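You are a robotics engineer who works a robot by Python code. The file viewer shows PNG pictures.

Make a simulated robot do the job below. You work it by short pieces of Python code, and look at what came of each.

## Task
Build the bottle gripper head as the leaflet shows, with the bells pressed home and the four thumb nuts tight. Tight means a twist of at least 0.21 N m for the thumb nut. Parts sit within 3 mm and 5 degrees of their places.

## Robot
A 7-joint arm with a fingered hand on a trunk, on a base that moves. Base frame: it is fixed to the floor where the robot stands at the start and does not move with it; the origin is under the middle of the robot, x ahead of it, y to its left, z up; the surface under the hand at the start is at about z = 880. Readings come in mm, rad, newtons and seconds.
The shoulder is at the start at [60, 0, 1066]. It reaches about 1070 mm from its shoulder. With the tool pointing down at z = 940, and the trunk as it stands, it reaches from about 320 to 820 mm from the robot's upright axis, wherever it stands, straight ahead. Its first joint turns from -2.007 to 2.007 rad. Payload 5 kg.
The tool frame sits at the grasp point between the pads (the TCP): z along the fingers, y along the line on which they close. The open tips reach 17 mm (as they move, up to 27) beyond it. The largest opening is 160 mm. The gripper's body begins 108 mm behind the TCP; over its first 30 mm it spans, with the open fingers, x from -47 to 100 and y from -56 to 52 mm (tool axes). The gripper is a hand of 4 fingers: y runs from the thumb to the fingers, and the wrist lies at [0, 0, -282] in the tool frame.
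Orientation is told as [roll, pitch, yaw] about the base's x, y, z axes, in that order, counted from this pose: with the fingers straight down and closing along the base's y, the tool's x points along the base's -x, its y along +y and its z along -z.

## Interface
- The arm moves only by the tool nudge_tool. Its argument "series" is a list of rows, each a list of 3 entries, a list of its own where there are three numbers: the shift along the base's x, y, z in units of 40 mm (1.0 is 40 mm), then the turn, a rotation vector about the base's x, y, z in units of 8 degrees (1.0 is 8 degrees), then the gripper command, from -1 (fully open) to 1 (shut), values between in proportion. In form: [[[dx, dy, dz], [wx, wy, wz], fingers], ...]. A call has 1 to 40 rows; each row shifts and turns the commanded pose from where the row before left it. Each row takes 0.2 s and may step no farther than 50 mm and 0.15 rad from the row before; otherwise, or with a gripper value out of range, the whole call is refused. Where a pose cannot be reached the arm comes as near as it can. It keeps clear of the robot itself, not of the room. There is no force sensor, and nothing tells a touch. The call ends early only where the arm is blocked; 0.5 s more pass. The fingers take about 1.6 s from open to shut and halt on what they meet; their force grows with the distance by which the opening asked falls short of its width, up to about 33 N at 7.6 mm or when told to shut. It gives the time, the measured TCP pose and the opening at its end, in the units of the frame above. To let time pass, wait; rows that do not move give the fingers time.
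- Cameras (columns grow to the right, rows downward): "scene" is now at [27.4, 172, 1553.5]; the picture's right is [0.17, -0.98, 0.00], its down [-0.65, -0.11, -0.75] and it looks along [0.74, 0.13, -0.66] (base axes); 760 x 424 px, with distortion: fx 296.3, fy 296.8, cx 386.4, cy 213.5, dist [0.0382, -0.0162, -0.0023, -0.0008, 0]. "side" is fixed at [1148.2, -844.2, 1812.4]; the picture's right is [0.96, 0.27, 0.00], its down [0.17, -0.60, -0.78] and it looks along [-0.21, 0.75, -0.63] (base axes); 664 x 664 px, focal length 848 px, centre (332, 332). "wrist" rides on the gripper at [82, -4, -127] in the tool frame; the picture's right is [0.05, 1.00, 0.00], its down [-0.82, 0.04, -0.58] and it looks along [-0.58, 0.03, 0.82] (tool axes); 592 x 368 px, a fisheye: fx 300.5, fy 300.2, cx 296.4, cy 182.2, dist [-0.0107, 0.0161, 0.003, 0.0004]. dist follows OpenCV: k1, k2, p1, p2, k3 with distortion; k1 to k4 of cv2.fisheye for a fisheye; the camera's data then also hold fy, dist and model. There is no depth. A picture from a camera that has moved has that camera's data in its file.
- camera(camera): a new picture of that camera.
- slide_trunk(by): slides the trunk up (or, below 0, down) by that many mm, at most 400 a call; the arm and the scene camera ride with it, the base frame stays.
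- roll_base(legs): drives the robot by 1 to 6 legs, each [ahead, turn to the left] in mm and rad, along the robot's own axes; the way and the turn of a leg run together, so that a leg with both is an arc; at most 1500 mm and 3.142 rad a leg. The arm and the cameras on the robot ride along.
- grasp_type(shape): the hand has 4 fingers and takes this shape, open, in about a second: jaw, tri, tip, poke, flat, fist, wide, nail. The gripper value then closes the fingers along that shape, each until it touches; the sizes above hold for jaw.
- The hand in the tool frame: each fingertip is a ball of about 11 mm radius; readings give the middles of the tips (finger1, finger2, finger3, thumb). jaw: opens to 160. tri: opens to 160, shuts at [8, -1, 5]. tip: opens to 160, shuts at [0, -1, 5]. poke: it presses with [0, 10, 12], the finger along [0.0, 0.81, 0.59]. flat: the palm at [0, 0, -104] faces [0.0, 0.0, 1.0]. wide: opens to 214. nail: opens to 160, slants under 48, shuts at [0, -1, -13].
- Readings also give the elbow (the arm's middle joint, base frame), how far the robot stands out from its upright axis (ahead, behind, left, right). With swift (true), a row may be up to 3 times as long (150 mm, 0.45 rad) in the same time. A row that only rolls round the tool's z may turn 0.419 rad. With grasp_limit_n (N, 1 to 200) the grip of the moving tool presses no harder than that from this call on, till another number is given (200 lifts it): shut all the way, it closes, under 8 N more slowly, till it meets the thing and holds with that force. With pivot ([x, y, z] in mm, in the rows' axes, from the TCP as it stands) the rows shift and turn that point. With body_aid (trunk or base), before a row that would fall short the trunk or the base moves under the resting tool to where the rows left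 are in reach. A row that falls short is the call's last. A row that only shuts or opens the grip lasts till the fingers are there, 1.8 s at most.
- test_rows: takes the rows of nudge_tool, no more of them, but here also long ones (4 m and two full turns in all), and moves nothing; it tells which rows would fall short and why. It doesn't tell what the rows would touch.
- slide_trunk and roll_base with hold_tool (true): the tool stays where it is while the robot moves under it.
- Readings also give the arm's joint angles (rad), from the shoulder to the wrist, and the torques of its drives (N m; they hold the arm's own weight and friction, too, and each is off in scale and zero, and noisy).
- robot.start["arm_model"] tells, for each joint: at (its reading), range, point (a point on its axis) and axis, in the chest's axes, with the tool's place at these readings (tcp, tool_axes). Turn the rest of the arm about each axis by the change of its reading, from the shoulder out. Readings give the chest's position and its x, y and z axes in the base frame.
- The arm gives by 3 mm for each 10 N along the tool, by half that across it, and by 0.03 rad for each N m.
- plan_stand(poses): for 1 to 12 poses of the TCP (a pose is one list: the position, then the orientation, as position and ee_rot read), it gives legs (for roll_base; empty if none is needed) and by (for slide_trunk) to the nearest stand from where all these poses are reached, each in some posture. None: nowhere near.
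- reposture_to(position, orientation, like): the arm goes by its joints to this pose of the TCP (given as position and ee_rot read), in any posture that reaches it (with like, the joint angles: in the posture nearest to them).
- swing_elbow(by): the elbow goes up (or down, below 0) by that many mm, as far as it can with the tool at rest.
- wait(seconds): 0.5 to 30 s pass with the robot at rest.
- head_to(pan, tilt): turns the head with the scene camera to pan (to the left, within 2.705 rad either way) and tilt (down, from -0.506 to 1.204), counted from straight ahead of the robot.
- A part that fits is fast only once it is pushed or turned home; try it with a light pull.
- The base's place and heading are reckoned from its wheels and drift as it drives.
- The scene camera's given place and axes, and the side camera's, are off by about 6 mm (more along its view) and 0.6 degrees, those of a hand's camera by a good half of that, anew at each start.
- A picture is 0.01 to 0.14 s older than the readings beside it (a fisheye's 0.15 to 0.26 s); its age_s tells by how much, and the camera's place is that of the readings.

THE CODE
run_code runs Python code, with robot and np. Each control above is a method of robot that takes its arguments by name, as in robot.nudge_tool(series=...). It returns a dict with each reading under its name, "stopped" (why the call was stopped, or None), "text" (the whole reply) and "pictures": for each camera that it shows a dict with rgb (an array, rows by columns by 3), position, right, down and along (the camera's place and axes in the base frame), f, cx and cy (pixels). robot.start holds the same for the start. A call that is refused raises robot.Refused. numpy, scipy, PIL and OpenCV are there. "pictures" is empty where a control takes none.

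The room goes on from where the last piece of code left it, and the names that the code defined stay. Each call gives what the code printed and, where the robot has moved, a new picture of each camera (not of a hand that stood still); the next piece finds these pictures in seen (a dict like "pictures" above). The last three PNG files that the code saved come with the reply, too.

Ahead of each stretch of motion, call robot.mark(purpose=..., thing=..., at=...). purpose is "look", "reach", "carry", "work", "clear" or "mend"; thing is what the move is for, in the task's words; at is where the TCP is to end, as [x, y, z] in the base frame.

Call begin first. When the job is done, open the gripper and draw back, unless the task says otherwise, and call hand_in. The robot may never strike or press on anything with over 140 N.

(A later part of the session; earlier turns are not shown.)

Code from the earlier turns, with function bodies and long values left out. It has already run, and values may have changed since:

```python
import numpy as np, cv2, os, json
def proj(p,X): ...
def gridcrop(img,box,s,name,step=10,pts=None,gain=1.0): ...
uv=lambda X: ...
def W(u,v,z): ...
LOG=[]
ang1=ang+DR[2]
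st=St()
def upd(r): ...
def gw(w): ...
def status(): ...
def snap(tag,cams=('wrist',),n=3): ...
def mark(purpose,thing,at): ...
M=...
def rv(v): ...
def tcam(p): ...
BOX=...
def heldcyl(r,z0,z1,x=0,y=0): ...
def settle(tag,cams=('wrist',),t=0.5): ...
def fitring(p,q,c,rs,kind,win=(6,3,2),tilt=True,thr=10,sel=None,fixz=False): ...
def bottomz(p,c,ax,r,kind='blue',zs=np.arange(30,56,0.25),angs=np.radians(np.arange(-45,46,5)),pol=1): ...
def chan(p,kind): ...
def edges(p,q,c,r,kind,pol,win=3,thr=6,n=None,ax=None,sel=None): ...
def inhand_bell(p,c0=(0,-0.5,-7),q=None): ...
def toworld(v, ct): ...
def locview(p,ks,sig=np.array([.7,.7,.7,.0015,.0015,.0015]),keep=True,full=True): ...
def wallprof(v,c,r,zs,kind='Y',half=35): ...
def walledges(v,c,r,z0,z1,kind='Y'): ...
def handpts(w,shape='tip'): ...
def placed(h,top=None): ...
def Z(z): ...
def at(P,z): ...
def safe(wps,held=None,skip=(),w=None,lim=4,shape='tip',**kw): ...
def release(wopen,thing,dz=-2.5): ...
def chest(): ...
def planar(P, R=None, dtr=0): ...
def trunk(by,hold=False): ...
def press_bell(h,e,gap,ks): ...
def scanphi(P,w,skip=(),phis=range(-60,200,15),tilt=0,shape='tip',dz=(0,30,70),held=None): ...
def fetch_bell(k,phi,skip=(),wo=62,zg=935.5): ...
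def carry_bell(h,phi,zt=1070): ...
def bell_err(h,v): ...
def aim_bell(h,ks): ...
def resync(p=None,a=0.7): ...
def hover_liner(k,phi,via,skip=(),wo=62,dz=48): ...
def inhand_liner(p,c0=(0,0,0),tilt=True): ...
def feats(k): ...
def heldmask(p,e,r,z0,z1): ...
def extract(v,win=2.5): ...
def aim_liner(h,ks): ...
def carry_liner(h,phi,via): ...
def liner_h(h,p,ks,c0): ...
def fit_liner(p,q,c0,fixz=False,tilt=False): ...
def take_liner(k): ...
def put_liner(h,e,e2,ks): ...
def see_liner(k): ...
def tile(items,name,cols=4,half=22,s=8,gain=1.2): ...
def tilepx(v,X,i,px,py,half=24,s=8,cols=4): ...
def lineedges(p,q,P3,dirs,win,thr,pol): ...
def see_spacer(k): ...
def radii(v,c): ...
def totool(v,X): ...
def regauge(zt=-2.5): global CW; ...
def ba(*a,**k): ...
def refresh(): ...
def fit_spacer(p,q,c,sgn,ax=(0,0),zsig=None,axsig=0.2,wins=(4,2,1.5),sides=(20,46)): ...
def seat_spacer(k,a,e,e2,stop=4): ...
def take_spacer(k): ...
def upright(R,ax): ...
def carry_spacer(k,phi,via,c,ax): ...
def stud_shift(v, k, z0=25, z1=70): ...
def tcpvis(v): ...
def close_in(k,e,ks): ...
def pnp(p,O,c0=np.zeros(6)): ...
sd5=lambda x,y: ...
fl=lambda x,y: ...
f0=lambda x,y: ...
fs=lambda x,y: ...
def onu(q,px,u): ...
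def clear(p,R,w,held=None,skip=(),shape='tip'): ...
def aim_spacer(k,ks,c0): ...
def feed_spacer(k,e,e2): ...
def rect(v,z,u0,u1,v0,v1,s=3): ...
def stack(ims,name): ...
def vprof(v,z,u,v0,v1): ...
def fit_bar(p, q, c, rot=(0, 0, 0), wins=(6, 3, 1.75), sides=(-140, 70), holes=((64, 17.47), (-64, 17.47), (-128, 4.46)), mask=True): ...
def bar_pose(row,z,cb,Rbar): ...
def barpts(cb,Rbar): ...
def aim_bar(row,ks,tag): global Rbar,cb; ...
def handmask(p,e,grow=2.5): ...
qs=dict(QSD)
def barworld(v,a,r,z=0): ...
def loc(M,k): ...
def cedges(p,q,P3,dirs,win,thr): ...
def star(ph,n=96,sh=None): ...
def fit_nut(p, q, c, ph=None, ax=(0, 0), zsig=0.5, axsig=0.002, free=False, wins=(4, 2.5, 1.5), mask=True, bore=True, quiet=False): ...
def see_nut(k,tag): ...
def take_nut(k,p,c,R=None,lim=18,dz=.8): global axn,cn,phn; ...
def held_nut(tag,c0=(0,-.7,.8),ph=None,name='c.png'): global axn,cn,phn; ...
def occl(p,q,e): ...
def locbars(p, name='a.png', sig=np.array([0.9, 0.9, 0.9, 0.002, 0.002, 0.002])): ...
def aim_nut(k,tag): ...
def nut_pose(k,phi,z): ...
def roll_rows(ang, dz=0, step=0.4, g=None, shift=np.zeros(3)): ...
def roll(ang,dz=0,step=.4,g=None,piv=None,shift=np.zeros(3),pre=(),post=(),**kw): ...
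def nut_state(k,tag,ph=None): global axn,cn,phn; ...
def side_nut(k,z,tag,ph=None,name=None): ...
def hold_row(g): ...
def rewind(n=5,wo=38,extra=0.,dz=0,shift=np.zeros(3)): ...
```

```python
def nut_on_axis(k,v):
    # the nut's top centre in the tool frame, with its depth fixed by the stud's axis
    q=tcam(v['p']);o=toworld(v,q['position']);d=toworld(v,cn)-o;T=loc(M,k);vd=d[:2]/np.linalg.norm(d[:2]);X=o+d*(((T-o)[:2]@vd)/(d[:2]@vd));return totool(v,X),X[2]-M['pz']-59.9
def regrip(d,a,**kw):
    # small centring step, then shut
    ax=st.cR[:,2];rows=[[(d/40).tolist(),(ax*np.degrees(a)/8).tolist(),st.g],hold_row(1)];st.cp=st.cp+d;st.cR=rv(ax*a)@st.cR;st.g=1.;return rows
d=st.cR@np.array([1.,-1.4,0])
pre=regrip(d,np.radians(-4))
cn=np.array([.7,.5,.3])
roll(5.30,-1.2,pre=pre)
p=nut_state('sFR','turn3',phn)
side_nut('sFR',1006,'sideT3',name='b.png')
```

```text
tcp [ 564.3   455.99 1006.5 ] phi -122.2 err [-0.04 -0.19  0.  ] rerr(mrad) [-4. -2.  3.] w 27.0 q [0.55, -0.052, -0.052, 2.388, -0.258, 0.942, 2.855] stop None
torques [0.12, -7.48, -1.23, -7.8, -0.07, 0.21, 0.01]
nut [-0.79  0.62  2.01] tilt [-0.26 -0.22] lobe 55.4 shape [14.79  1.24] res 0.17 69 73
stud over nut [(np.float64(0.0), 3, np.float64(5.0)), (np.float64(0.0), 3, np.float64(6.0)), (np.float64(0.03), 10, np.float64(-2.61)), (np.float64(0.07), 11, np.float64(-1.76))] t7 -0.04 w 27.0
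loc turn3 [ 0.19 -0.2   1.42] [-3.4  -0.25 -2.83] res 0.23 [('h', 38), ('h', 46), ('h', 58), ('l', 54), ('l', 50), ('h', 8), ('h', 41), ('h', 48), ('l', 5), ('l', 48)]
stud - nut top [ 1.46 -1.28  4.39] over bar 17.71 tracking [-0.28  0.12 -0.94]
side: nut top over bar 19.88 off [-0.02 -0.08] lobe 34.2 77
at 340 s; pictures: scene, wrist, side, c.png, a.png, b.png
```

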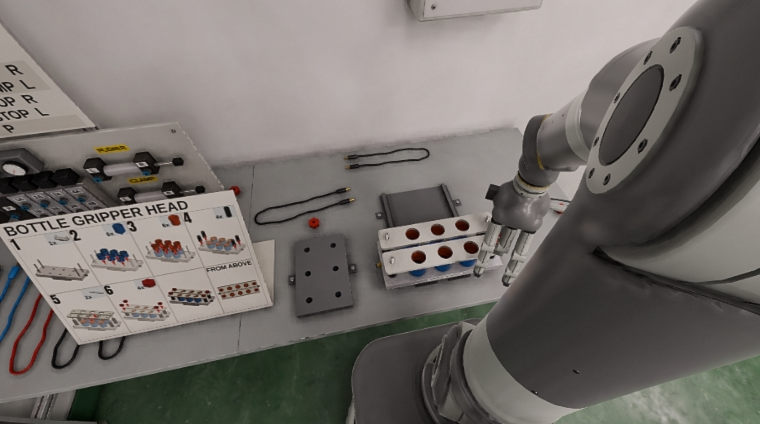

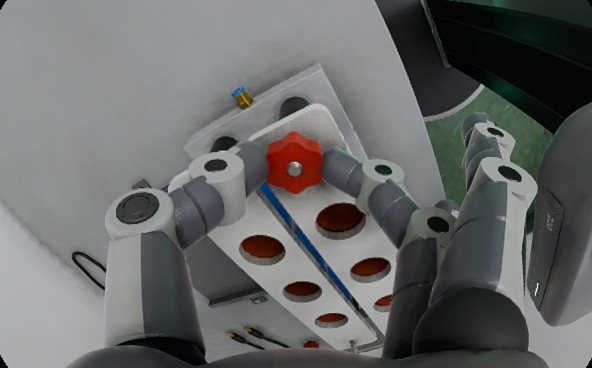

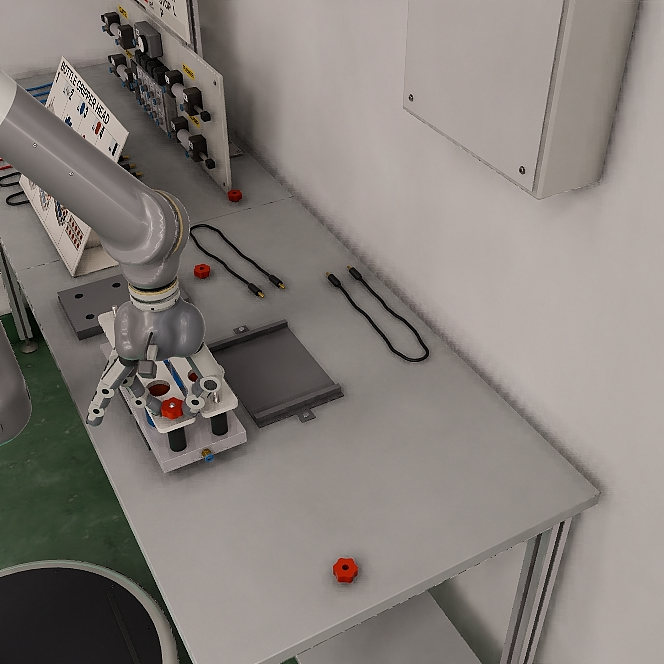

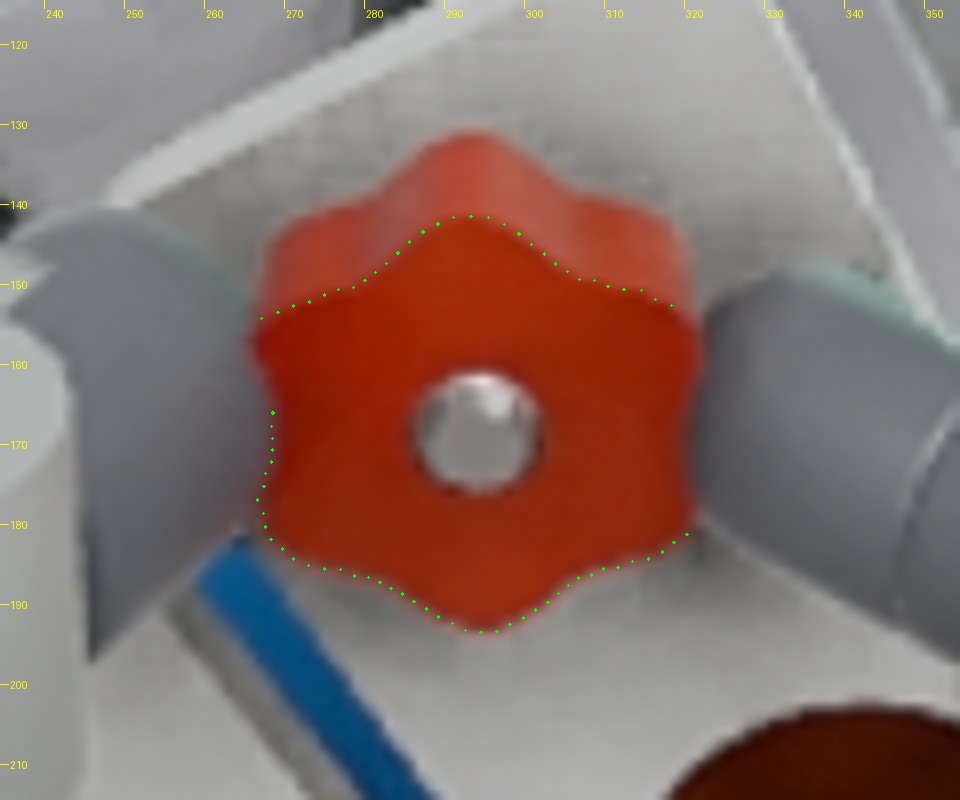

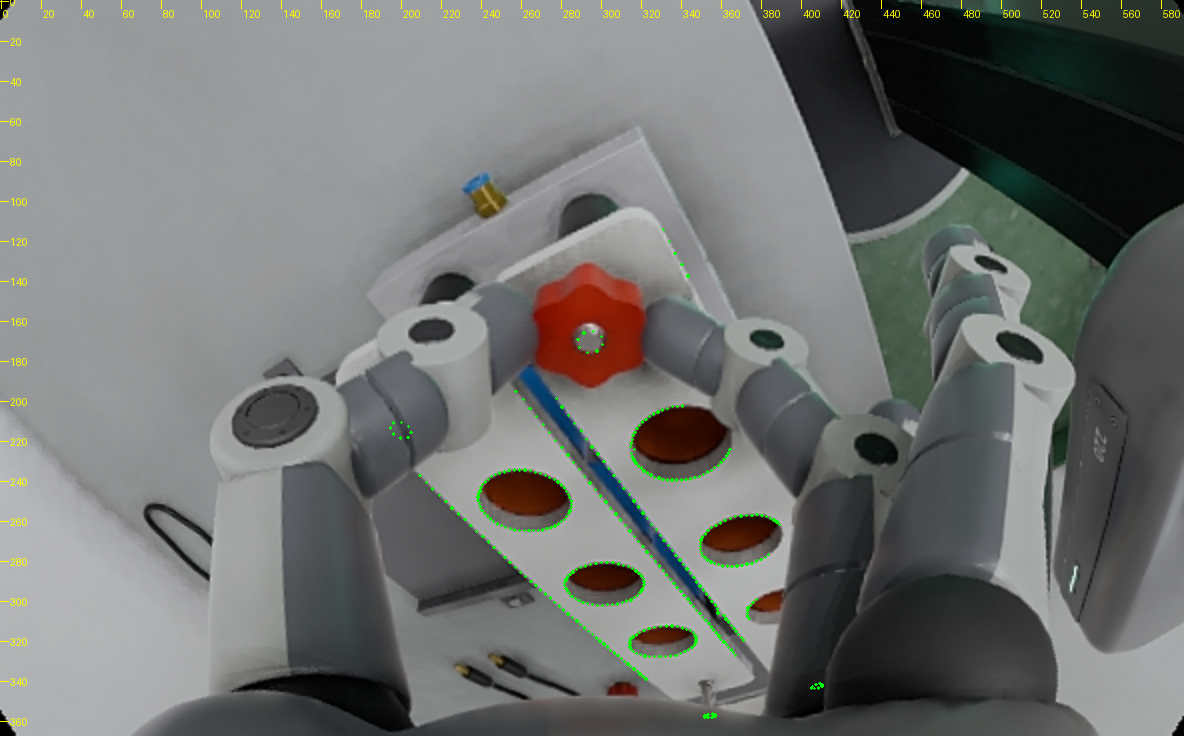

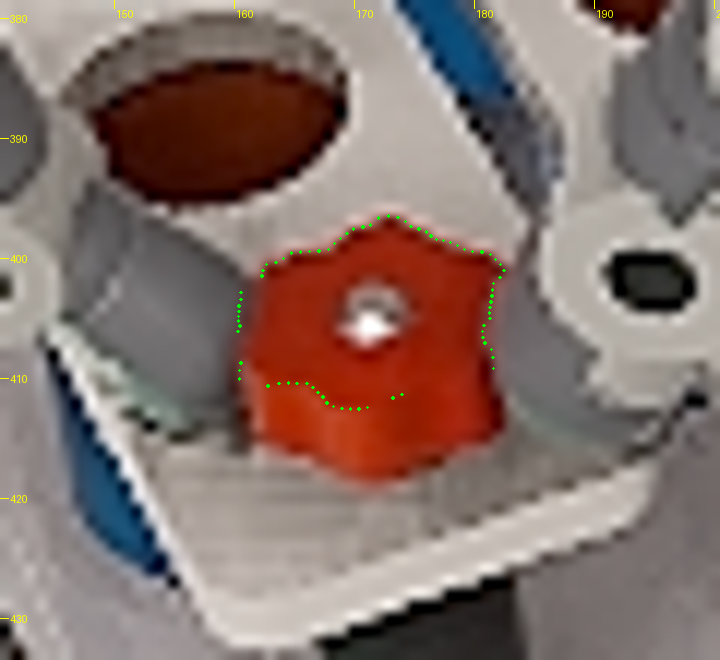

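```python
def mkroll(ang,dz=0,step=.4,g=None,piv=(.5,.3,0),shift=np.zeros(3),ease=(.5,.5)):
    n=int(np.ceil(abs(ang)/step-1e-6+2-sum(ease)));w=np.ones(n);w[0]=ease[0];w[-1]=ease[1];w/=w.sum();g=st.g if g is None else g;ax=st.cR[:,2];R=st.cR.copy();P=st.cp.copy();rows=[];pv=np.array(piv,float)
    for x in w:
        R2=rv(ax*ang*x)@R;d=(shift+Z(dz))*x-(R2-R)@pv;R=R2;P=P+d;rows.append([(d/40).tolist(),(ax*np.degrees(ang*x)/8).tolist(),float(g)])
    st.cp,st.cR,st.g=P,R,g;return rows
def run(rows,**kw):
    r=robot.nudge_tool(series=rows,**kw);upd(r);status();print('t7',r['joint torques'][6]);return r
PITCH=1.5
def stroke(fwd,back=5*np.pi/3+np.radians(4),wo=38):
    run([hold_row(gw(wo))]+mkroll(-back,g=gw(wo))+[hold_row(1)]+mkroll(fwd,-PITCH*fwd/2/np.pi,g=1))
def lobe_now(tag):
    p=settle(tag);c,ax,ph,E=fit_nut(p,tcam(p),np.array([.5,.5,.5]),None,zsig=.1,axsig=.02,bore=False,quiet=True);a=(np.degrees(ph)+30)%60-30
    gridcrop(p['rgb'],(235,115,355,215),8,'c.png',10,E,1.4);print('lobe in hand %.1f'%a,'centre',c[:2],'t7',st.r['joint torques'][6],'w',st.r['grip_width'],'j7',st.r['joint angles'][6]);return a
stroke(np.radians(214))
lobe_now('turn4');side_nut('sFR',1005,'sideT4',name='b.png')
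```

```text
tcp [ 564.47  454.72 1005.4 ] phi -32.7 err [ 0.39 -0.67 -0.21] rerr(mrad) [ 7.  3. -6.] w 26.7 q [0.443, -0.056, -0.166, 2.393, -0.251, 0.934, 1.288] stop None
t7 -0.07
lobe in hand -5.6 centre [-0.59  0.46] t7 -0.11 w 26.7 j7 1.286
side: nut top over bar 18.32 off [-0.02 -0.09] lobe 32.1 57
at 348 s; pictures: scene, wrist, side, c.png, b.png
```

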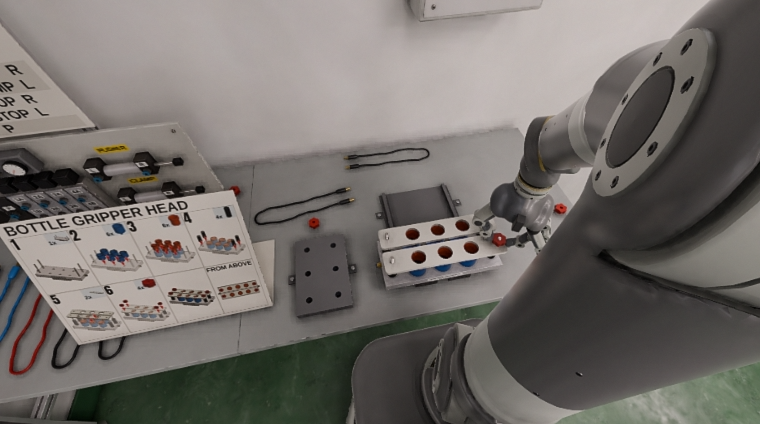

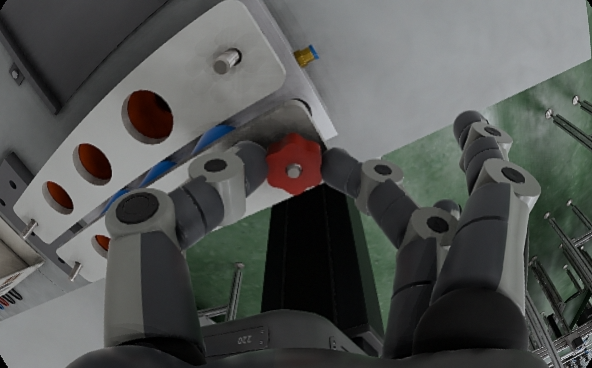

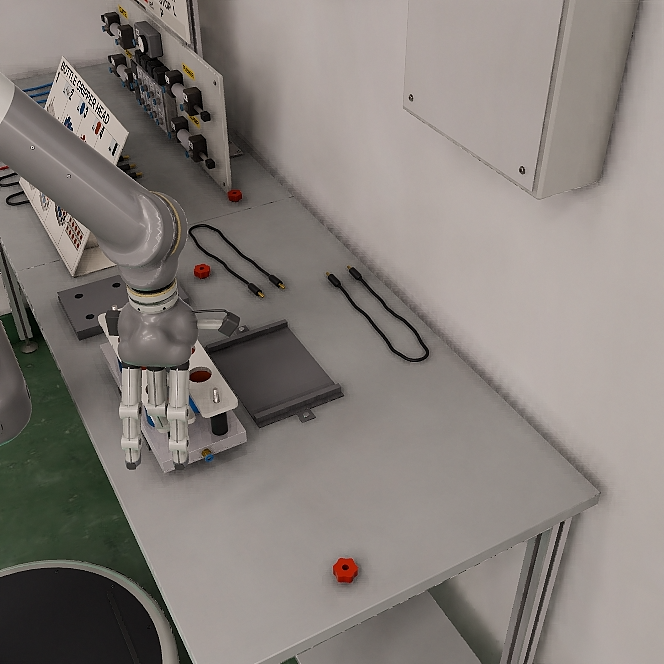

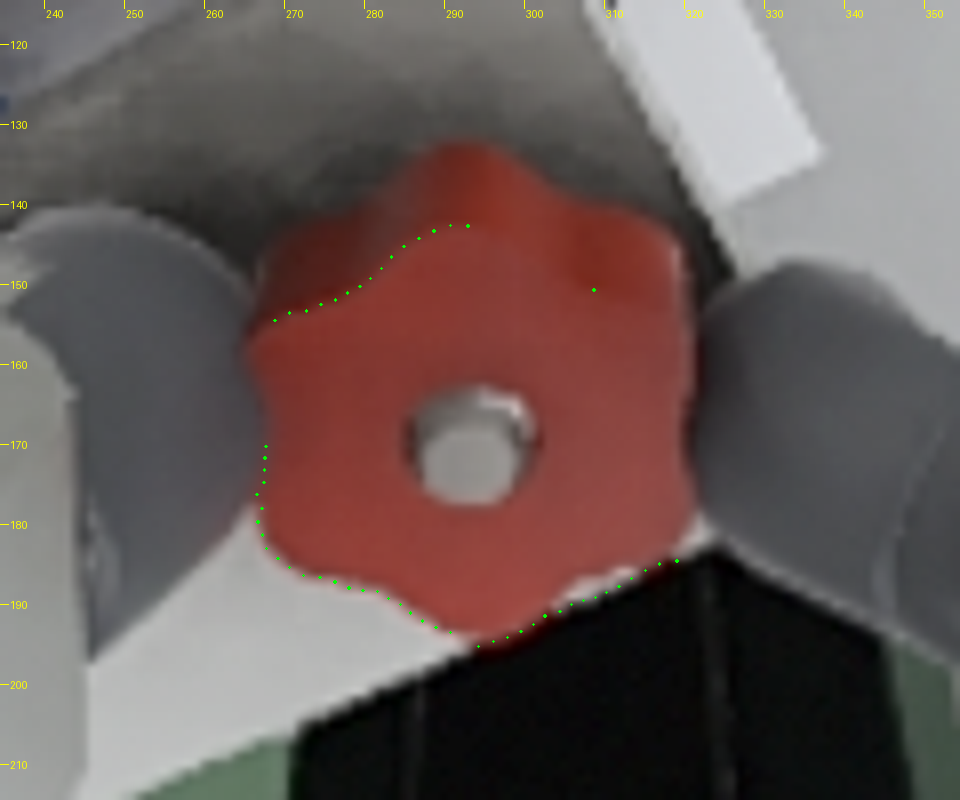

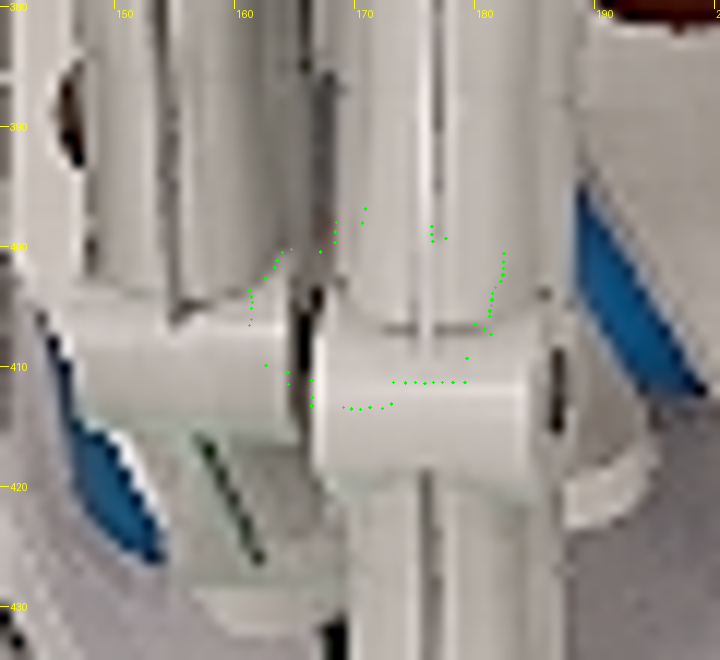

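```python
run(mkroll(np.radians(90),-.37,step=.3))
lobe_now('turn5');side_nut('sFR',1005,'sideT5',name='b.png')
```

```text
tcp [ 564.47  454.72 1005.  ] phi -122.5 err [ 0.13 -1.46 -0.24] rerr(mrad) [ 2. -2. -3.] w 26.6 q [0.499, -0.054, -0.103, 2.393, -0.257, 0.932, 2.866] stop None
t7 -0.15
lobe in hand -6.3 centre [-0.62  0.33] t7 -0.05 w 26.6 j7 2.861
side: nut top over bar 18.74 off [0.04 0.17] lobe 34.2 77
at 350 s; pictures: scene, wrist, side, c.png, b.png
```

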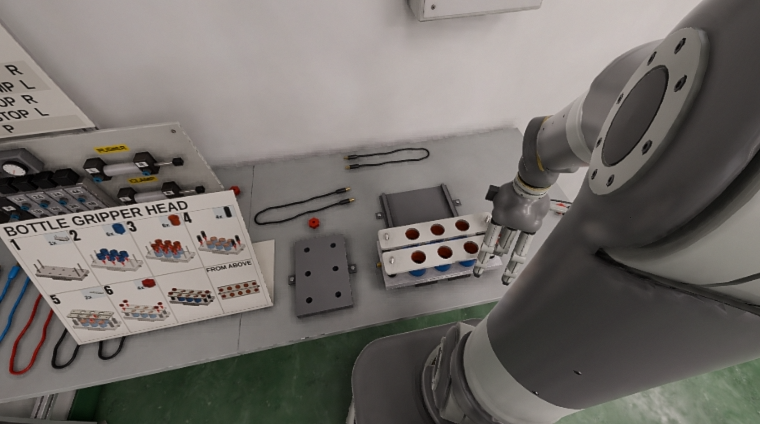

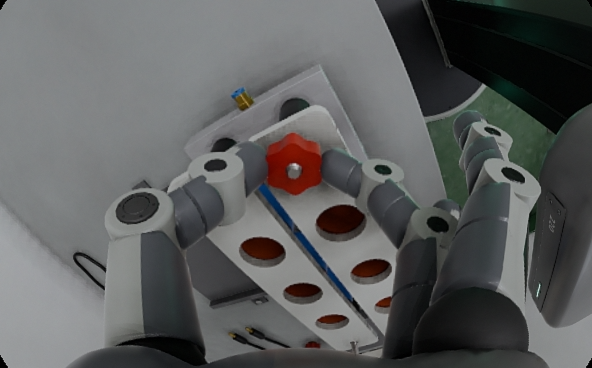

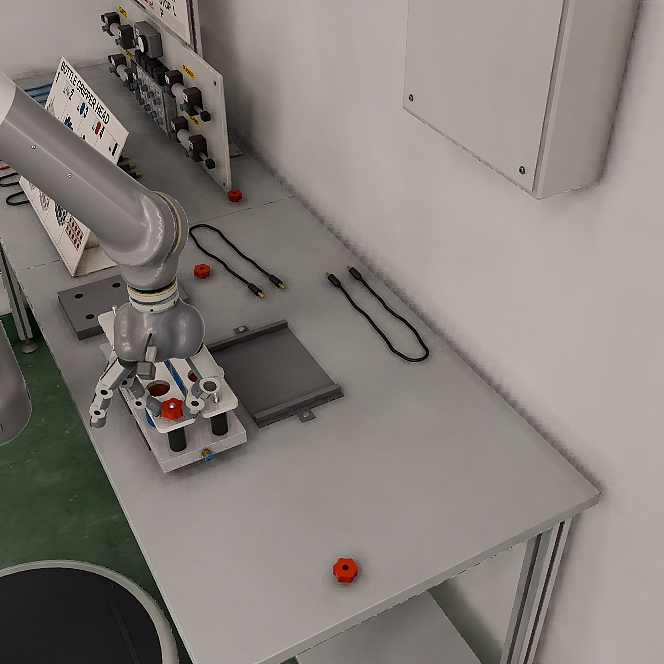

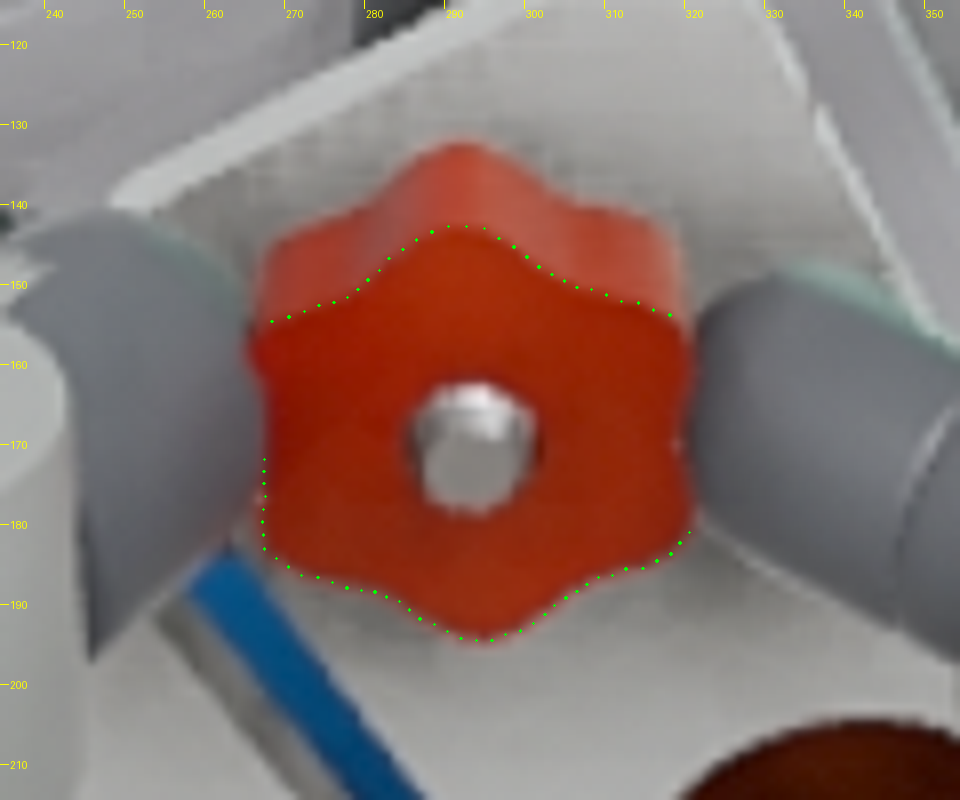

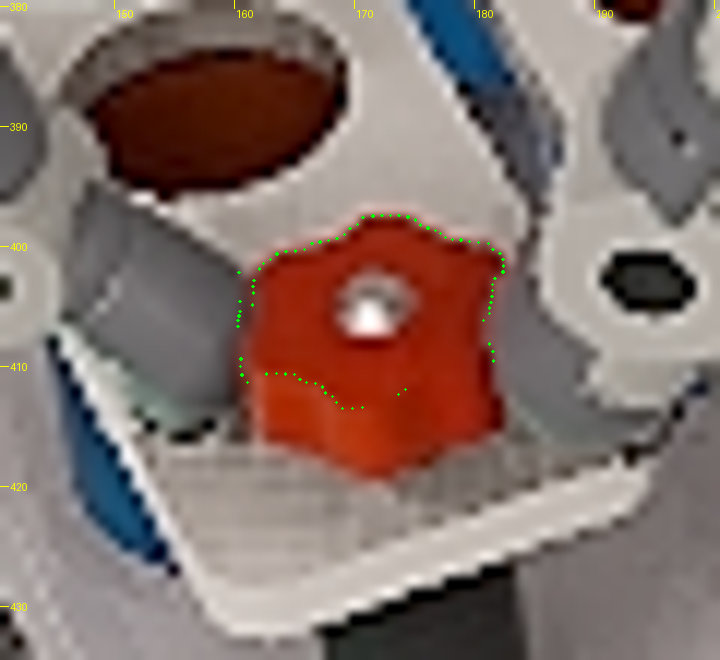

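```python
stroke(np.radians(124))
lobe_now('turn6');side_nut('sFR',1004.5,'sideT6',name='b.png')
```

```text
tcp [ 563.84  454.49 1004.6 ] phi 57.5 err [-1.02 -0.64 -0.12] rerr(mrad) [-5.  2. -3.] w 26.0 q [0.356, -0.051, -0.246, 2.389, -0.267, 0.939, -0.272] stop None
t7 -0.15
lobe in hand -4.9 centre [-0.25  0.68] t7 -0.12 w 26.0 j7 -0.278
side: nut top over bar 18.25 off [0.15 0.59] lobe 31.8 86
at 358 s; pictures: scene, wrist, side, c.png, b.png
```

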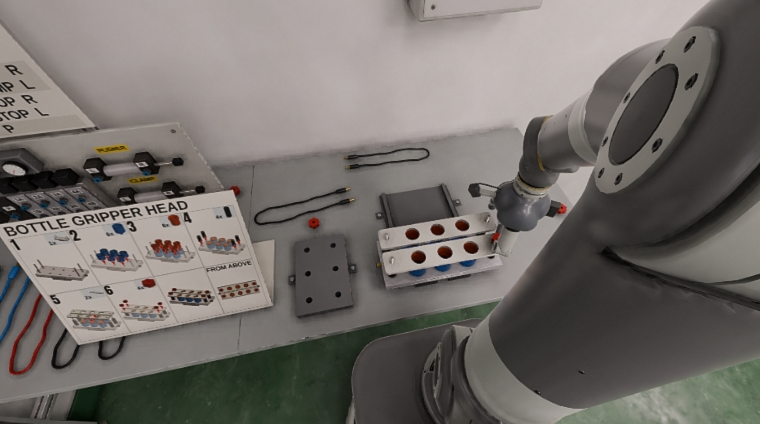

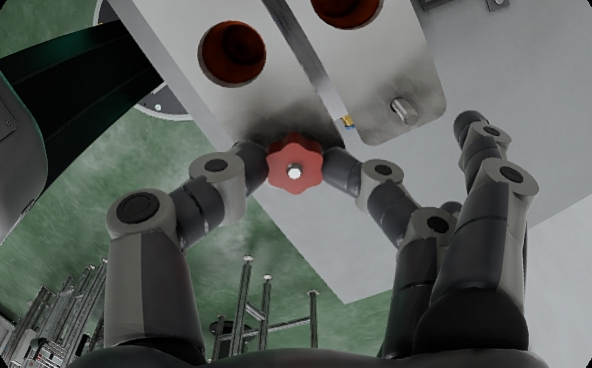

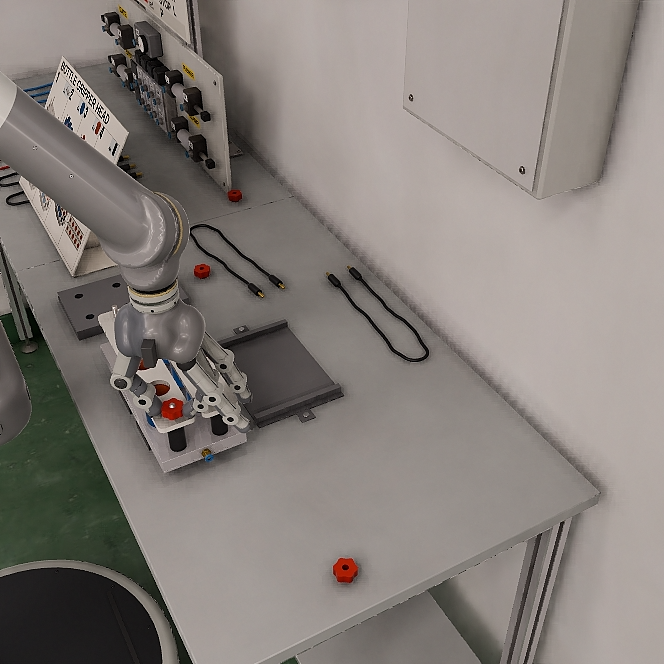

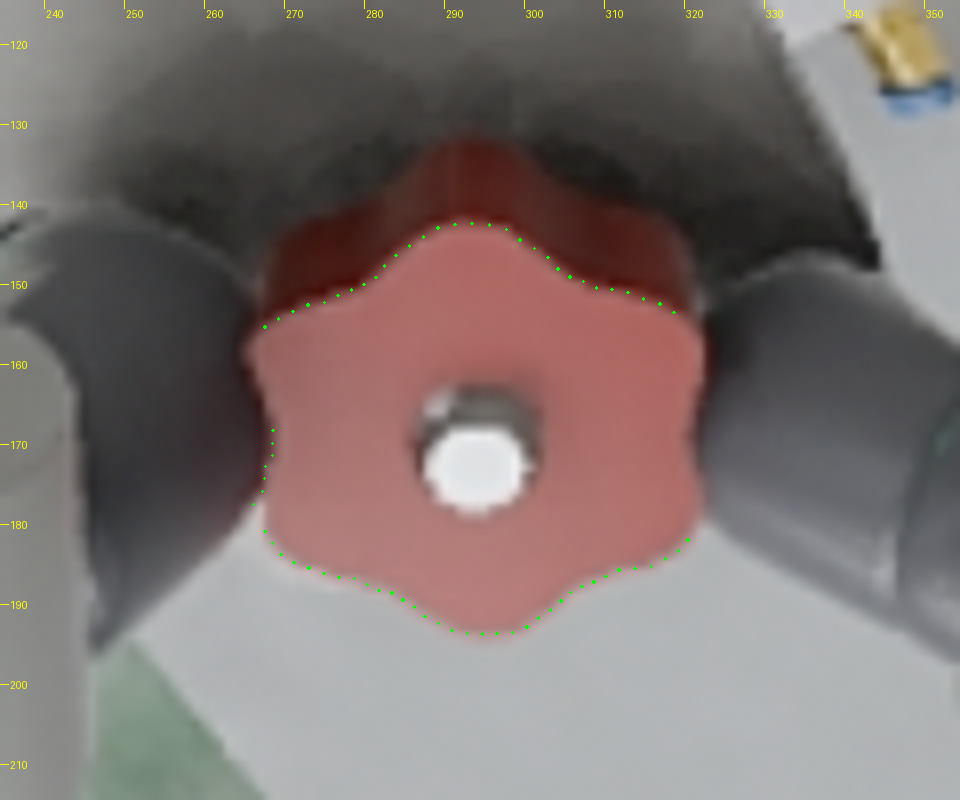

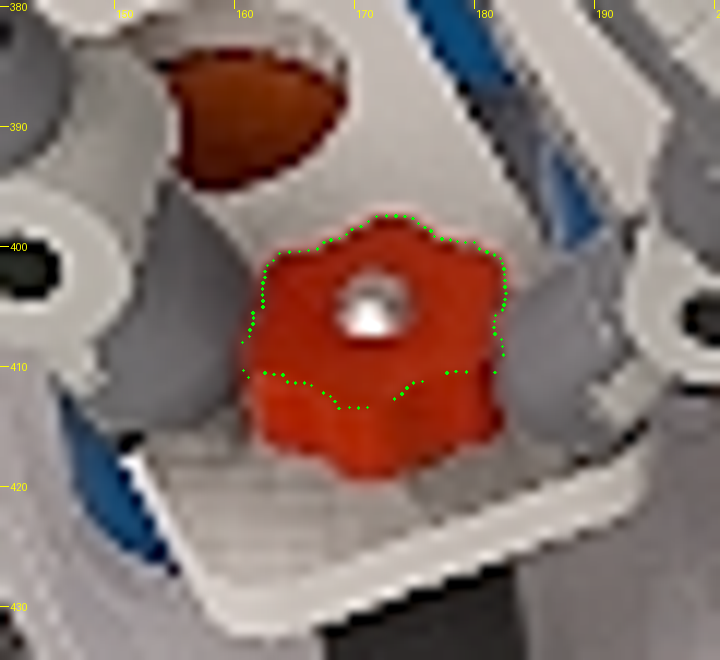

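```python
tot=2.855*360
for i in range(4):
    r=run(mkroll(np.radians(44),-.15,step=.25));tot+=44
    print('turns %.2f'%(tot/360))
    if r['joint torques'][6]>.05: break
lobe_now('turn7');print(st.r['fingertips'])
```

```text
tcp [ 563.35  454.27 1004.2 ] phi 13.5 err [-1.07 -0.83 -0.37] rerr(mrad) [-2.  3. -2.] w 26.0 q [0.384, -0.052, -0.22, 2.393, -0.262, 0.934, 0.489] stop None
t7 -0.11
turns 2.98
tcp [ 563.72  453.78 1004.2 ] phi -30.2 err [-0.37 -1.59 -0.22] rerr(mrad) [3. 1. 2.] w 25.7 q [0.412, -0.052, -0.192, 2.395, -0.258, 0.934, 1.253] stop None
t7 -0.08
turns 3.10
tcp [ 563.57  454.06 1004.4 ] phi -74.4 err [-0.47 -1.75  0.13] rerr(mrad) [-1.  2. -1.] w 25.7 q [0.44, -0.054, -0.164, 2.395, -0.257, 0.934, 2.025] stop None
t7 -0.09
turns 3.22
tcp [ 564.23  455.92 1003.5 ] phi -118.3 err [-0.08 -0.24 -0.62] rerr(mrad) [-2. -4.  1.] w 25.4 q [0.464, -0.051, -0.133, 2.393, -0.262, 0.93, 2.803] stop None
t7 -0.09
turns 3.34
lobe in hand -6.3 centre [0.2  0.52] t7 -0.04 w 25.4 j7 2.8
[[29.3, 95.4, 6.1], [0.2, 22.5, 6.0], [-30.3, 102.4, 2.3], [0.6, -25.7, 4.0]]
at 364 s; pictures: scene, wrist, side, c.png
```

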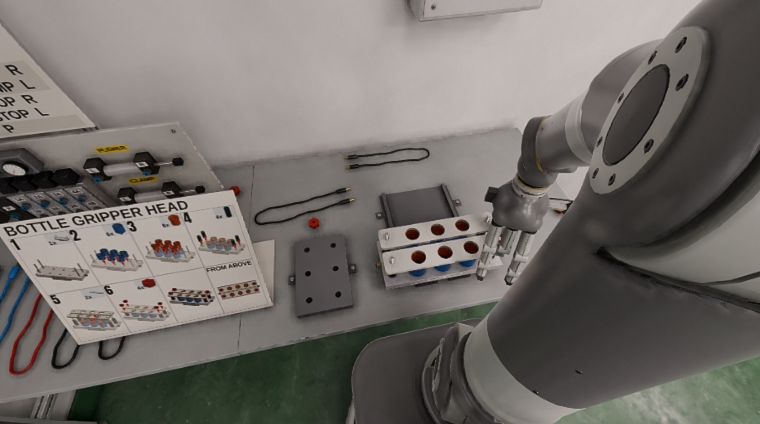

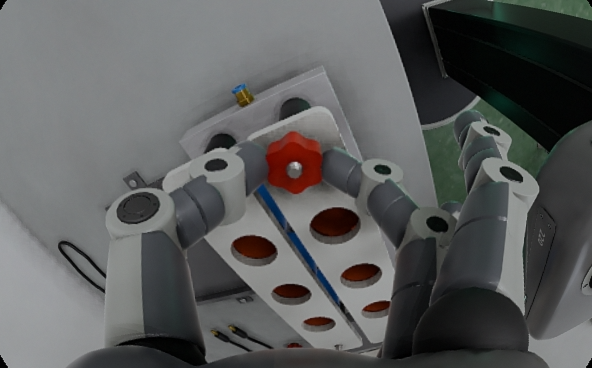

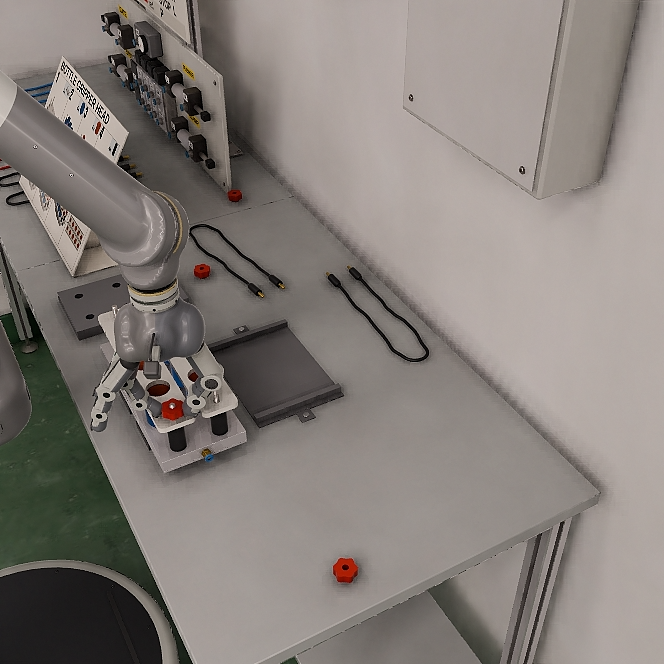

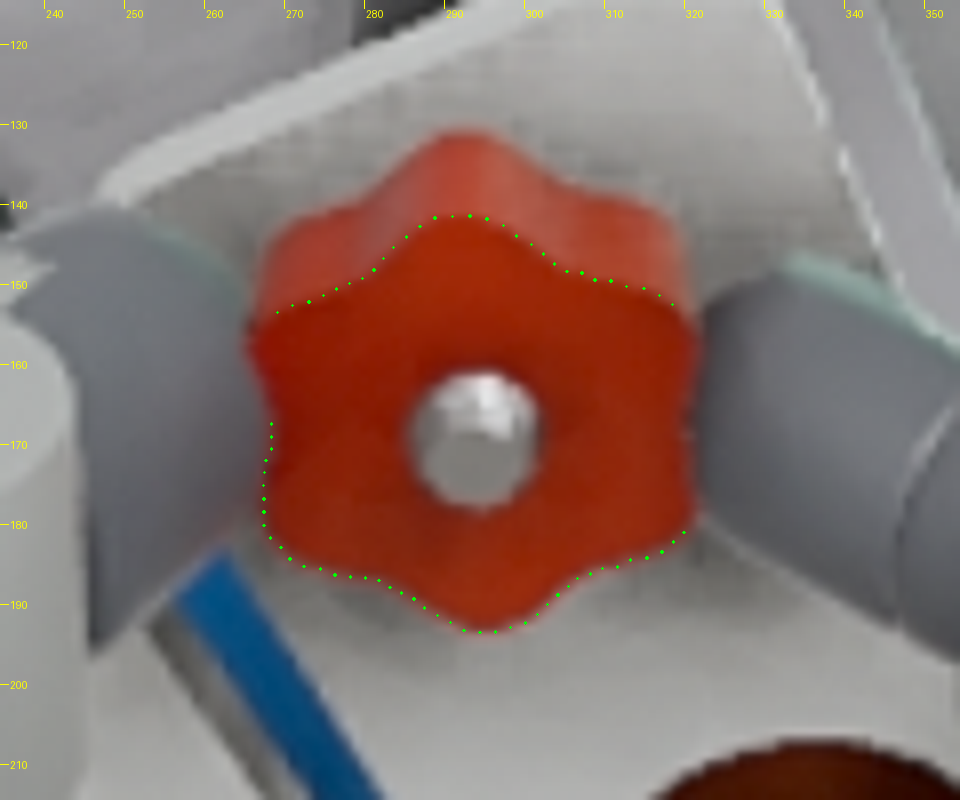

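```python
side_nut('sFR',1003.8,'sideT7',name='b.png')
sd=LOG[-1]
# the same measure for the nut still on the table gives the nut's own height
c,ax,ph,E=fit_nut(sd,qs,loc(M,'nb'),np.radians(57)+ang1,mask=False,wins=(2,1.5))
gridcrop(sd['rgb'],(140,385,245,440),12,'a.png',10,None,1.3)
print(M['nutz']-BOX['table'][5])
```

```text
side: nut top over bar 17.82 off [0.03 0.1 ] lobe 36.1 76
nut [843.08 570.02 897.97] tilt [-0.01  0.04] lobe 57.3 shape [14.78  1.16] res 0.17 104 111
18.622506027285226
at 364 s; pictures: b.png, a.png
```

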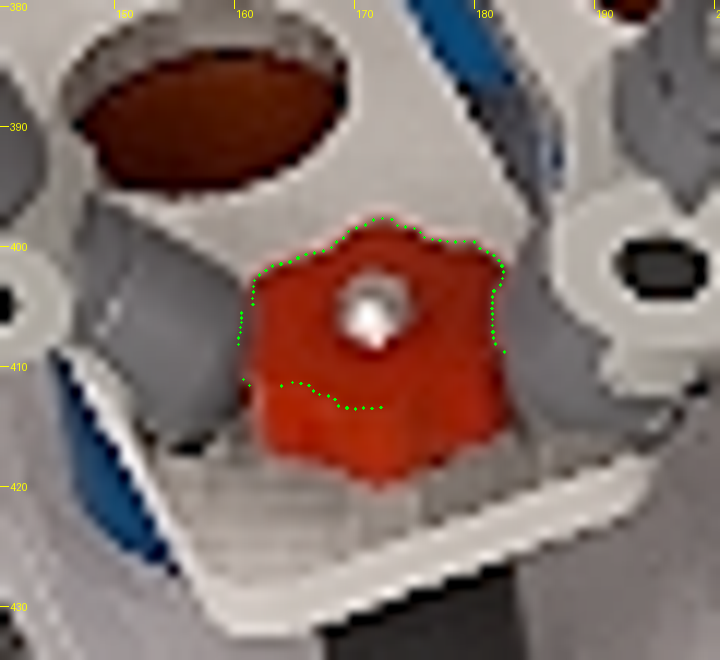

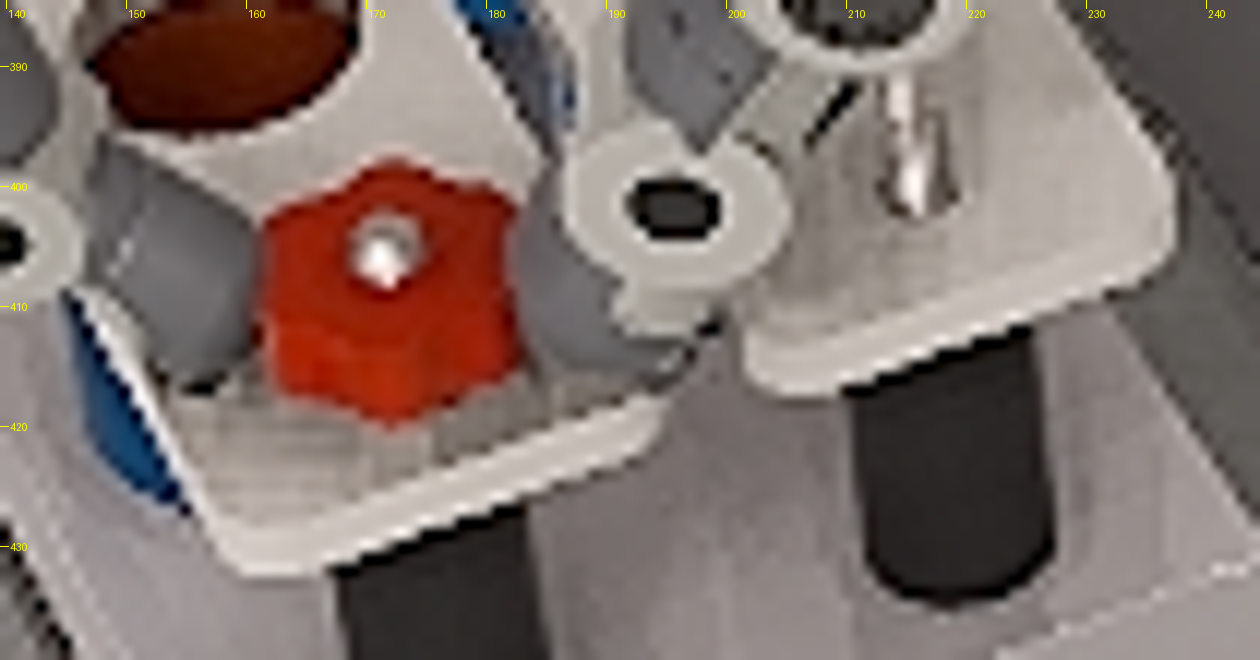

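```python
stroke(np.radians(4+116),back=np.radians(304));tot+=116;print('turns %.2f'%(tot/360))
for i in range(4):
    if st.r['joint torques'][6]>.05: break
    r=run(mkroll(np.radians(45),-.15,step=.25));tot+=45
    print('turns %.2f'%(tot/360))
lobe_now('turn8');print(st.r['fingertips']);side_nut('sFR',1003.2,'sideT8',name='b.png')
```

```text
tcp [ 565.82  454.55 1003.5 ] phi 65.4 err [ 0.89 -0.63 -0.12] rerr(mrad) [-1.  6. -4.] w 25.8 q [0.33, -0.051, -0.276, 2.391, -0.262, 0.935, -0.417] stop None
t7 -0.15
turns 3.67
tcp [ 564.85  453.67 1004.4 ] phi 20.8 err [ 0.36 -1.41  0.93] rerr(mrad) [6. 0. 3.] w 25.2 q [0.361, -0.058, -0.246, 2.398, -0.26, 0.929, 0.363] stop None
t7 0.02
turns 3.79
tcp [ 564.22  453.58 1004.6 ] phi -24.0 err [ 0.1  -1.74  1.28] rerr(mrad) [0. 3. 5.] w 25.3 q [0.391, -0.054, -0.215, 2.393, -0.258, 0.937, 1.145] stop None
t7 0.14
turns 3.92
lobe in hand -16.5 centre [1.17 0.48] t7 0.1 w 25.3 j7 1.143
[[29.7, 94.3, 4.5], [0.2, 22.5, 6.0], [-29.3, 94.1, 5.3], [-0.6, -24.1, 3.6]]
side: nut top over bar 14.49 off [-0.2  -0.77] lobe 30.1 45
at 375 s; pictures: scene, wrist, side, c.png, b.png
```

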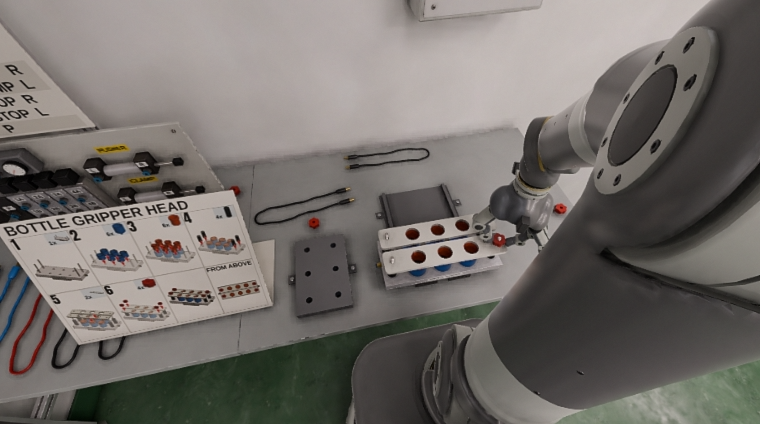

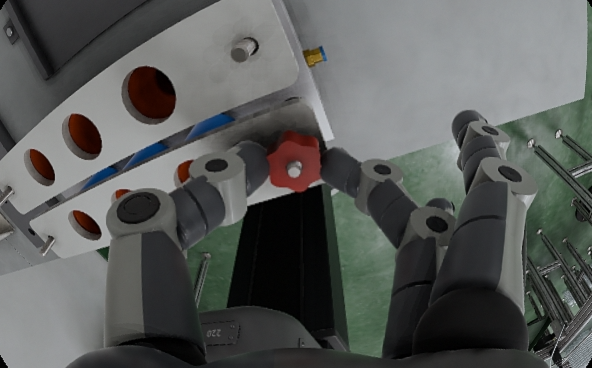

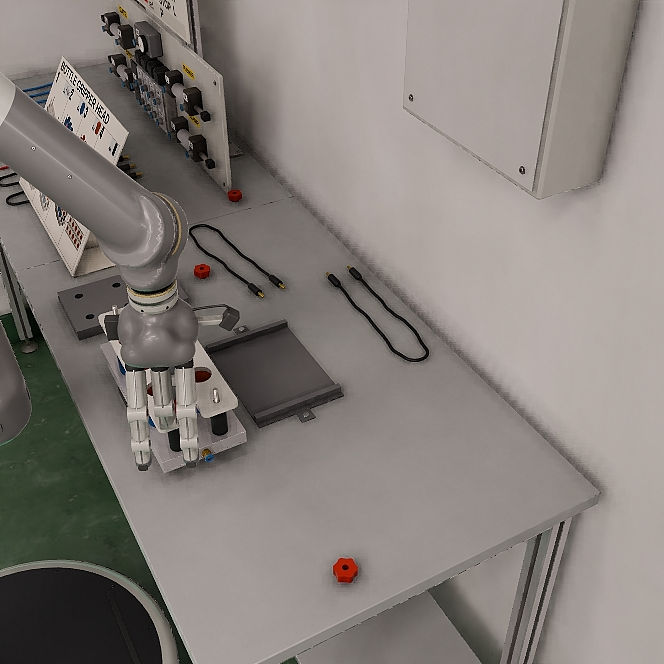

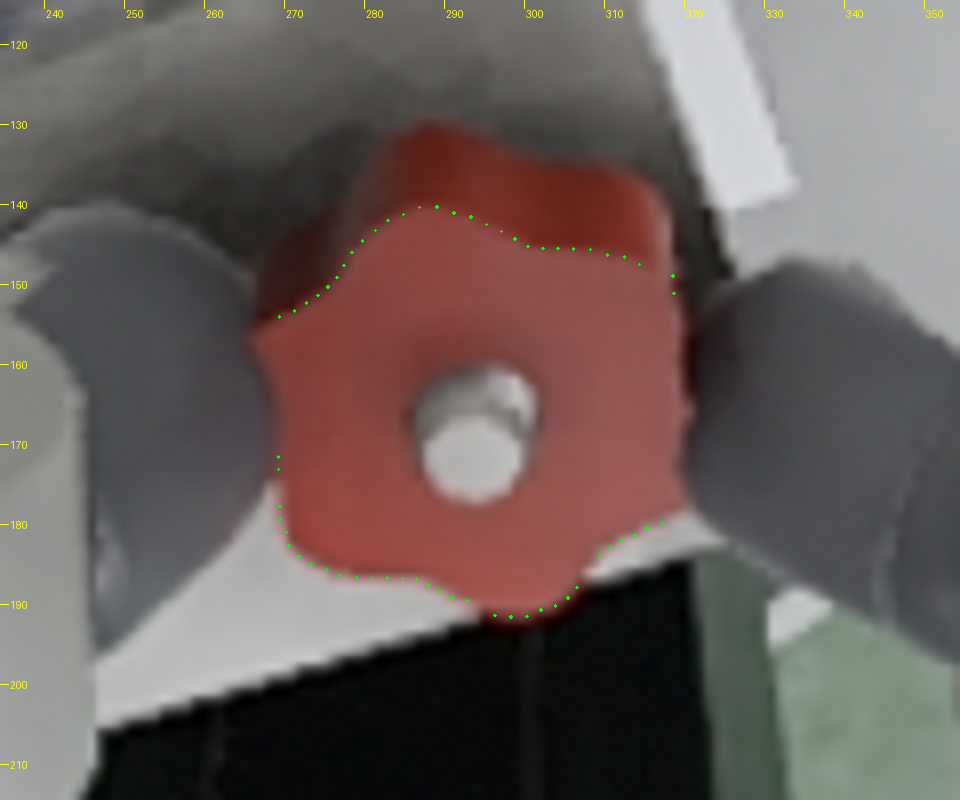

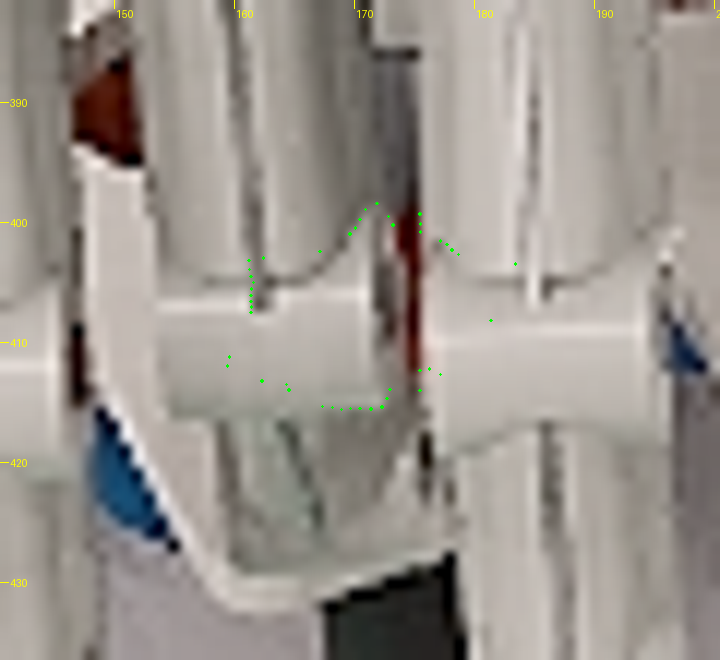

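```python
run([hold_row(1)]+mkroll(np.radians(32),0,step=.15),grasp_limit_n=33);tot+=32
lobe_now('turn9');print(st.r['fingertips'])
```

```text
tcp [ 563.33  454.98 1005.1 ] phi -55.8 err [-0.68 -0.65  1.78] rerr(mrad) [ 2. -2.  9.] w 24.8 q [0.41, -0.058, -0.19, 2.398, -0.262, 0.929, 1.709] stop None
t7 0.42
lobe in hand -17.8 centre [1.24 0.39] t7 0.27 w 24.8 j7 1.709
[[30.0, 94.8, 4.6], [0.1, 22.5, 6.4], [-30.1, 93.9, 4.1], [-0.6, -24.1, 3.6]]
at 377 s; pictures: scene, wrist, side, c.png
```

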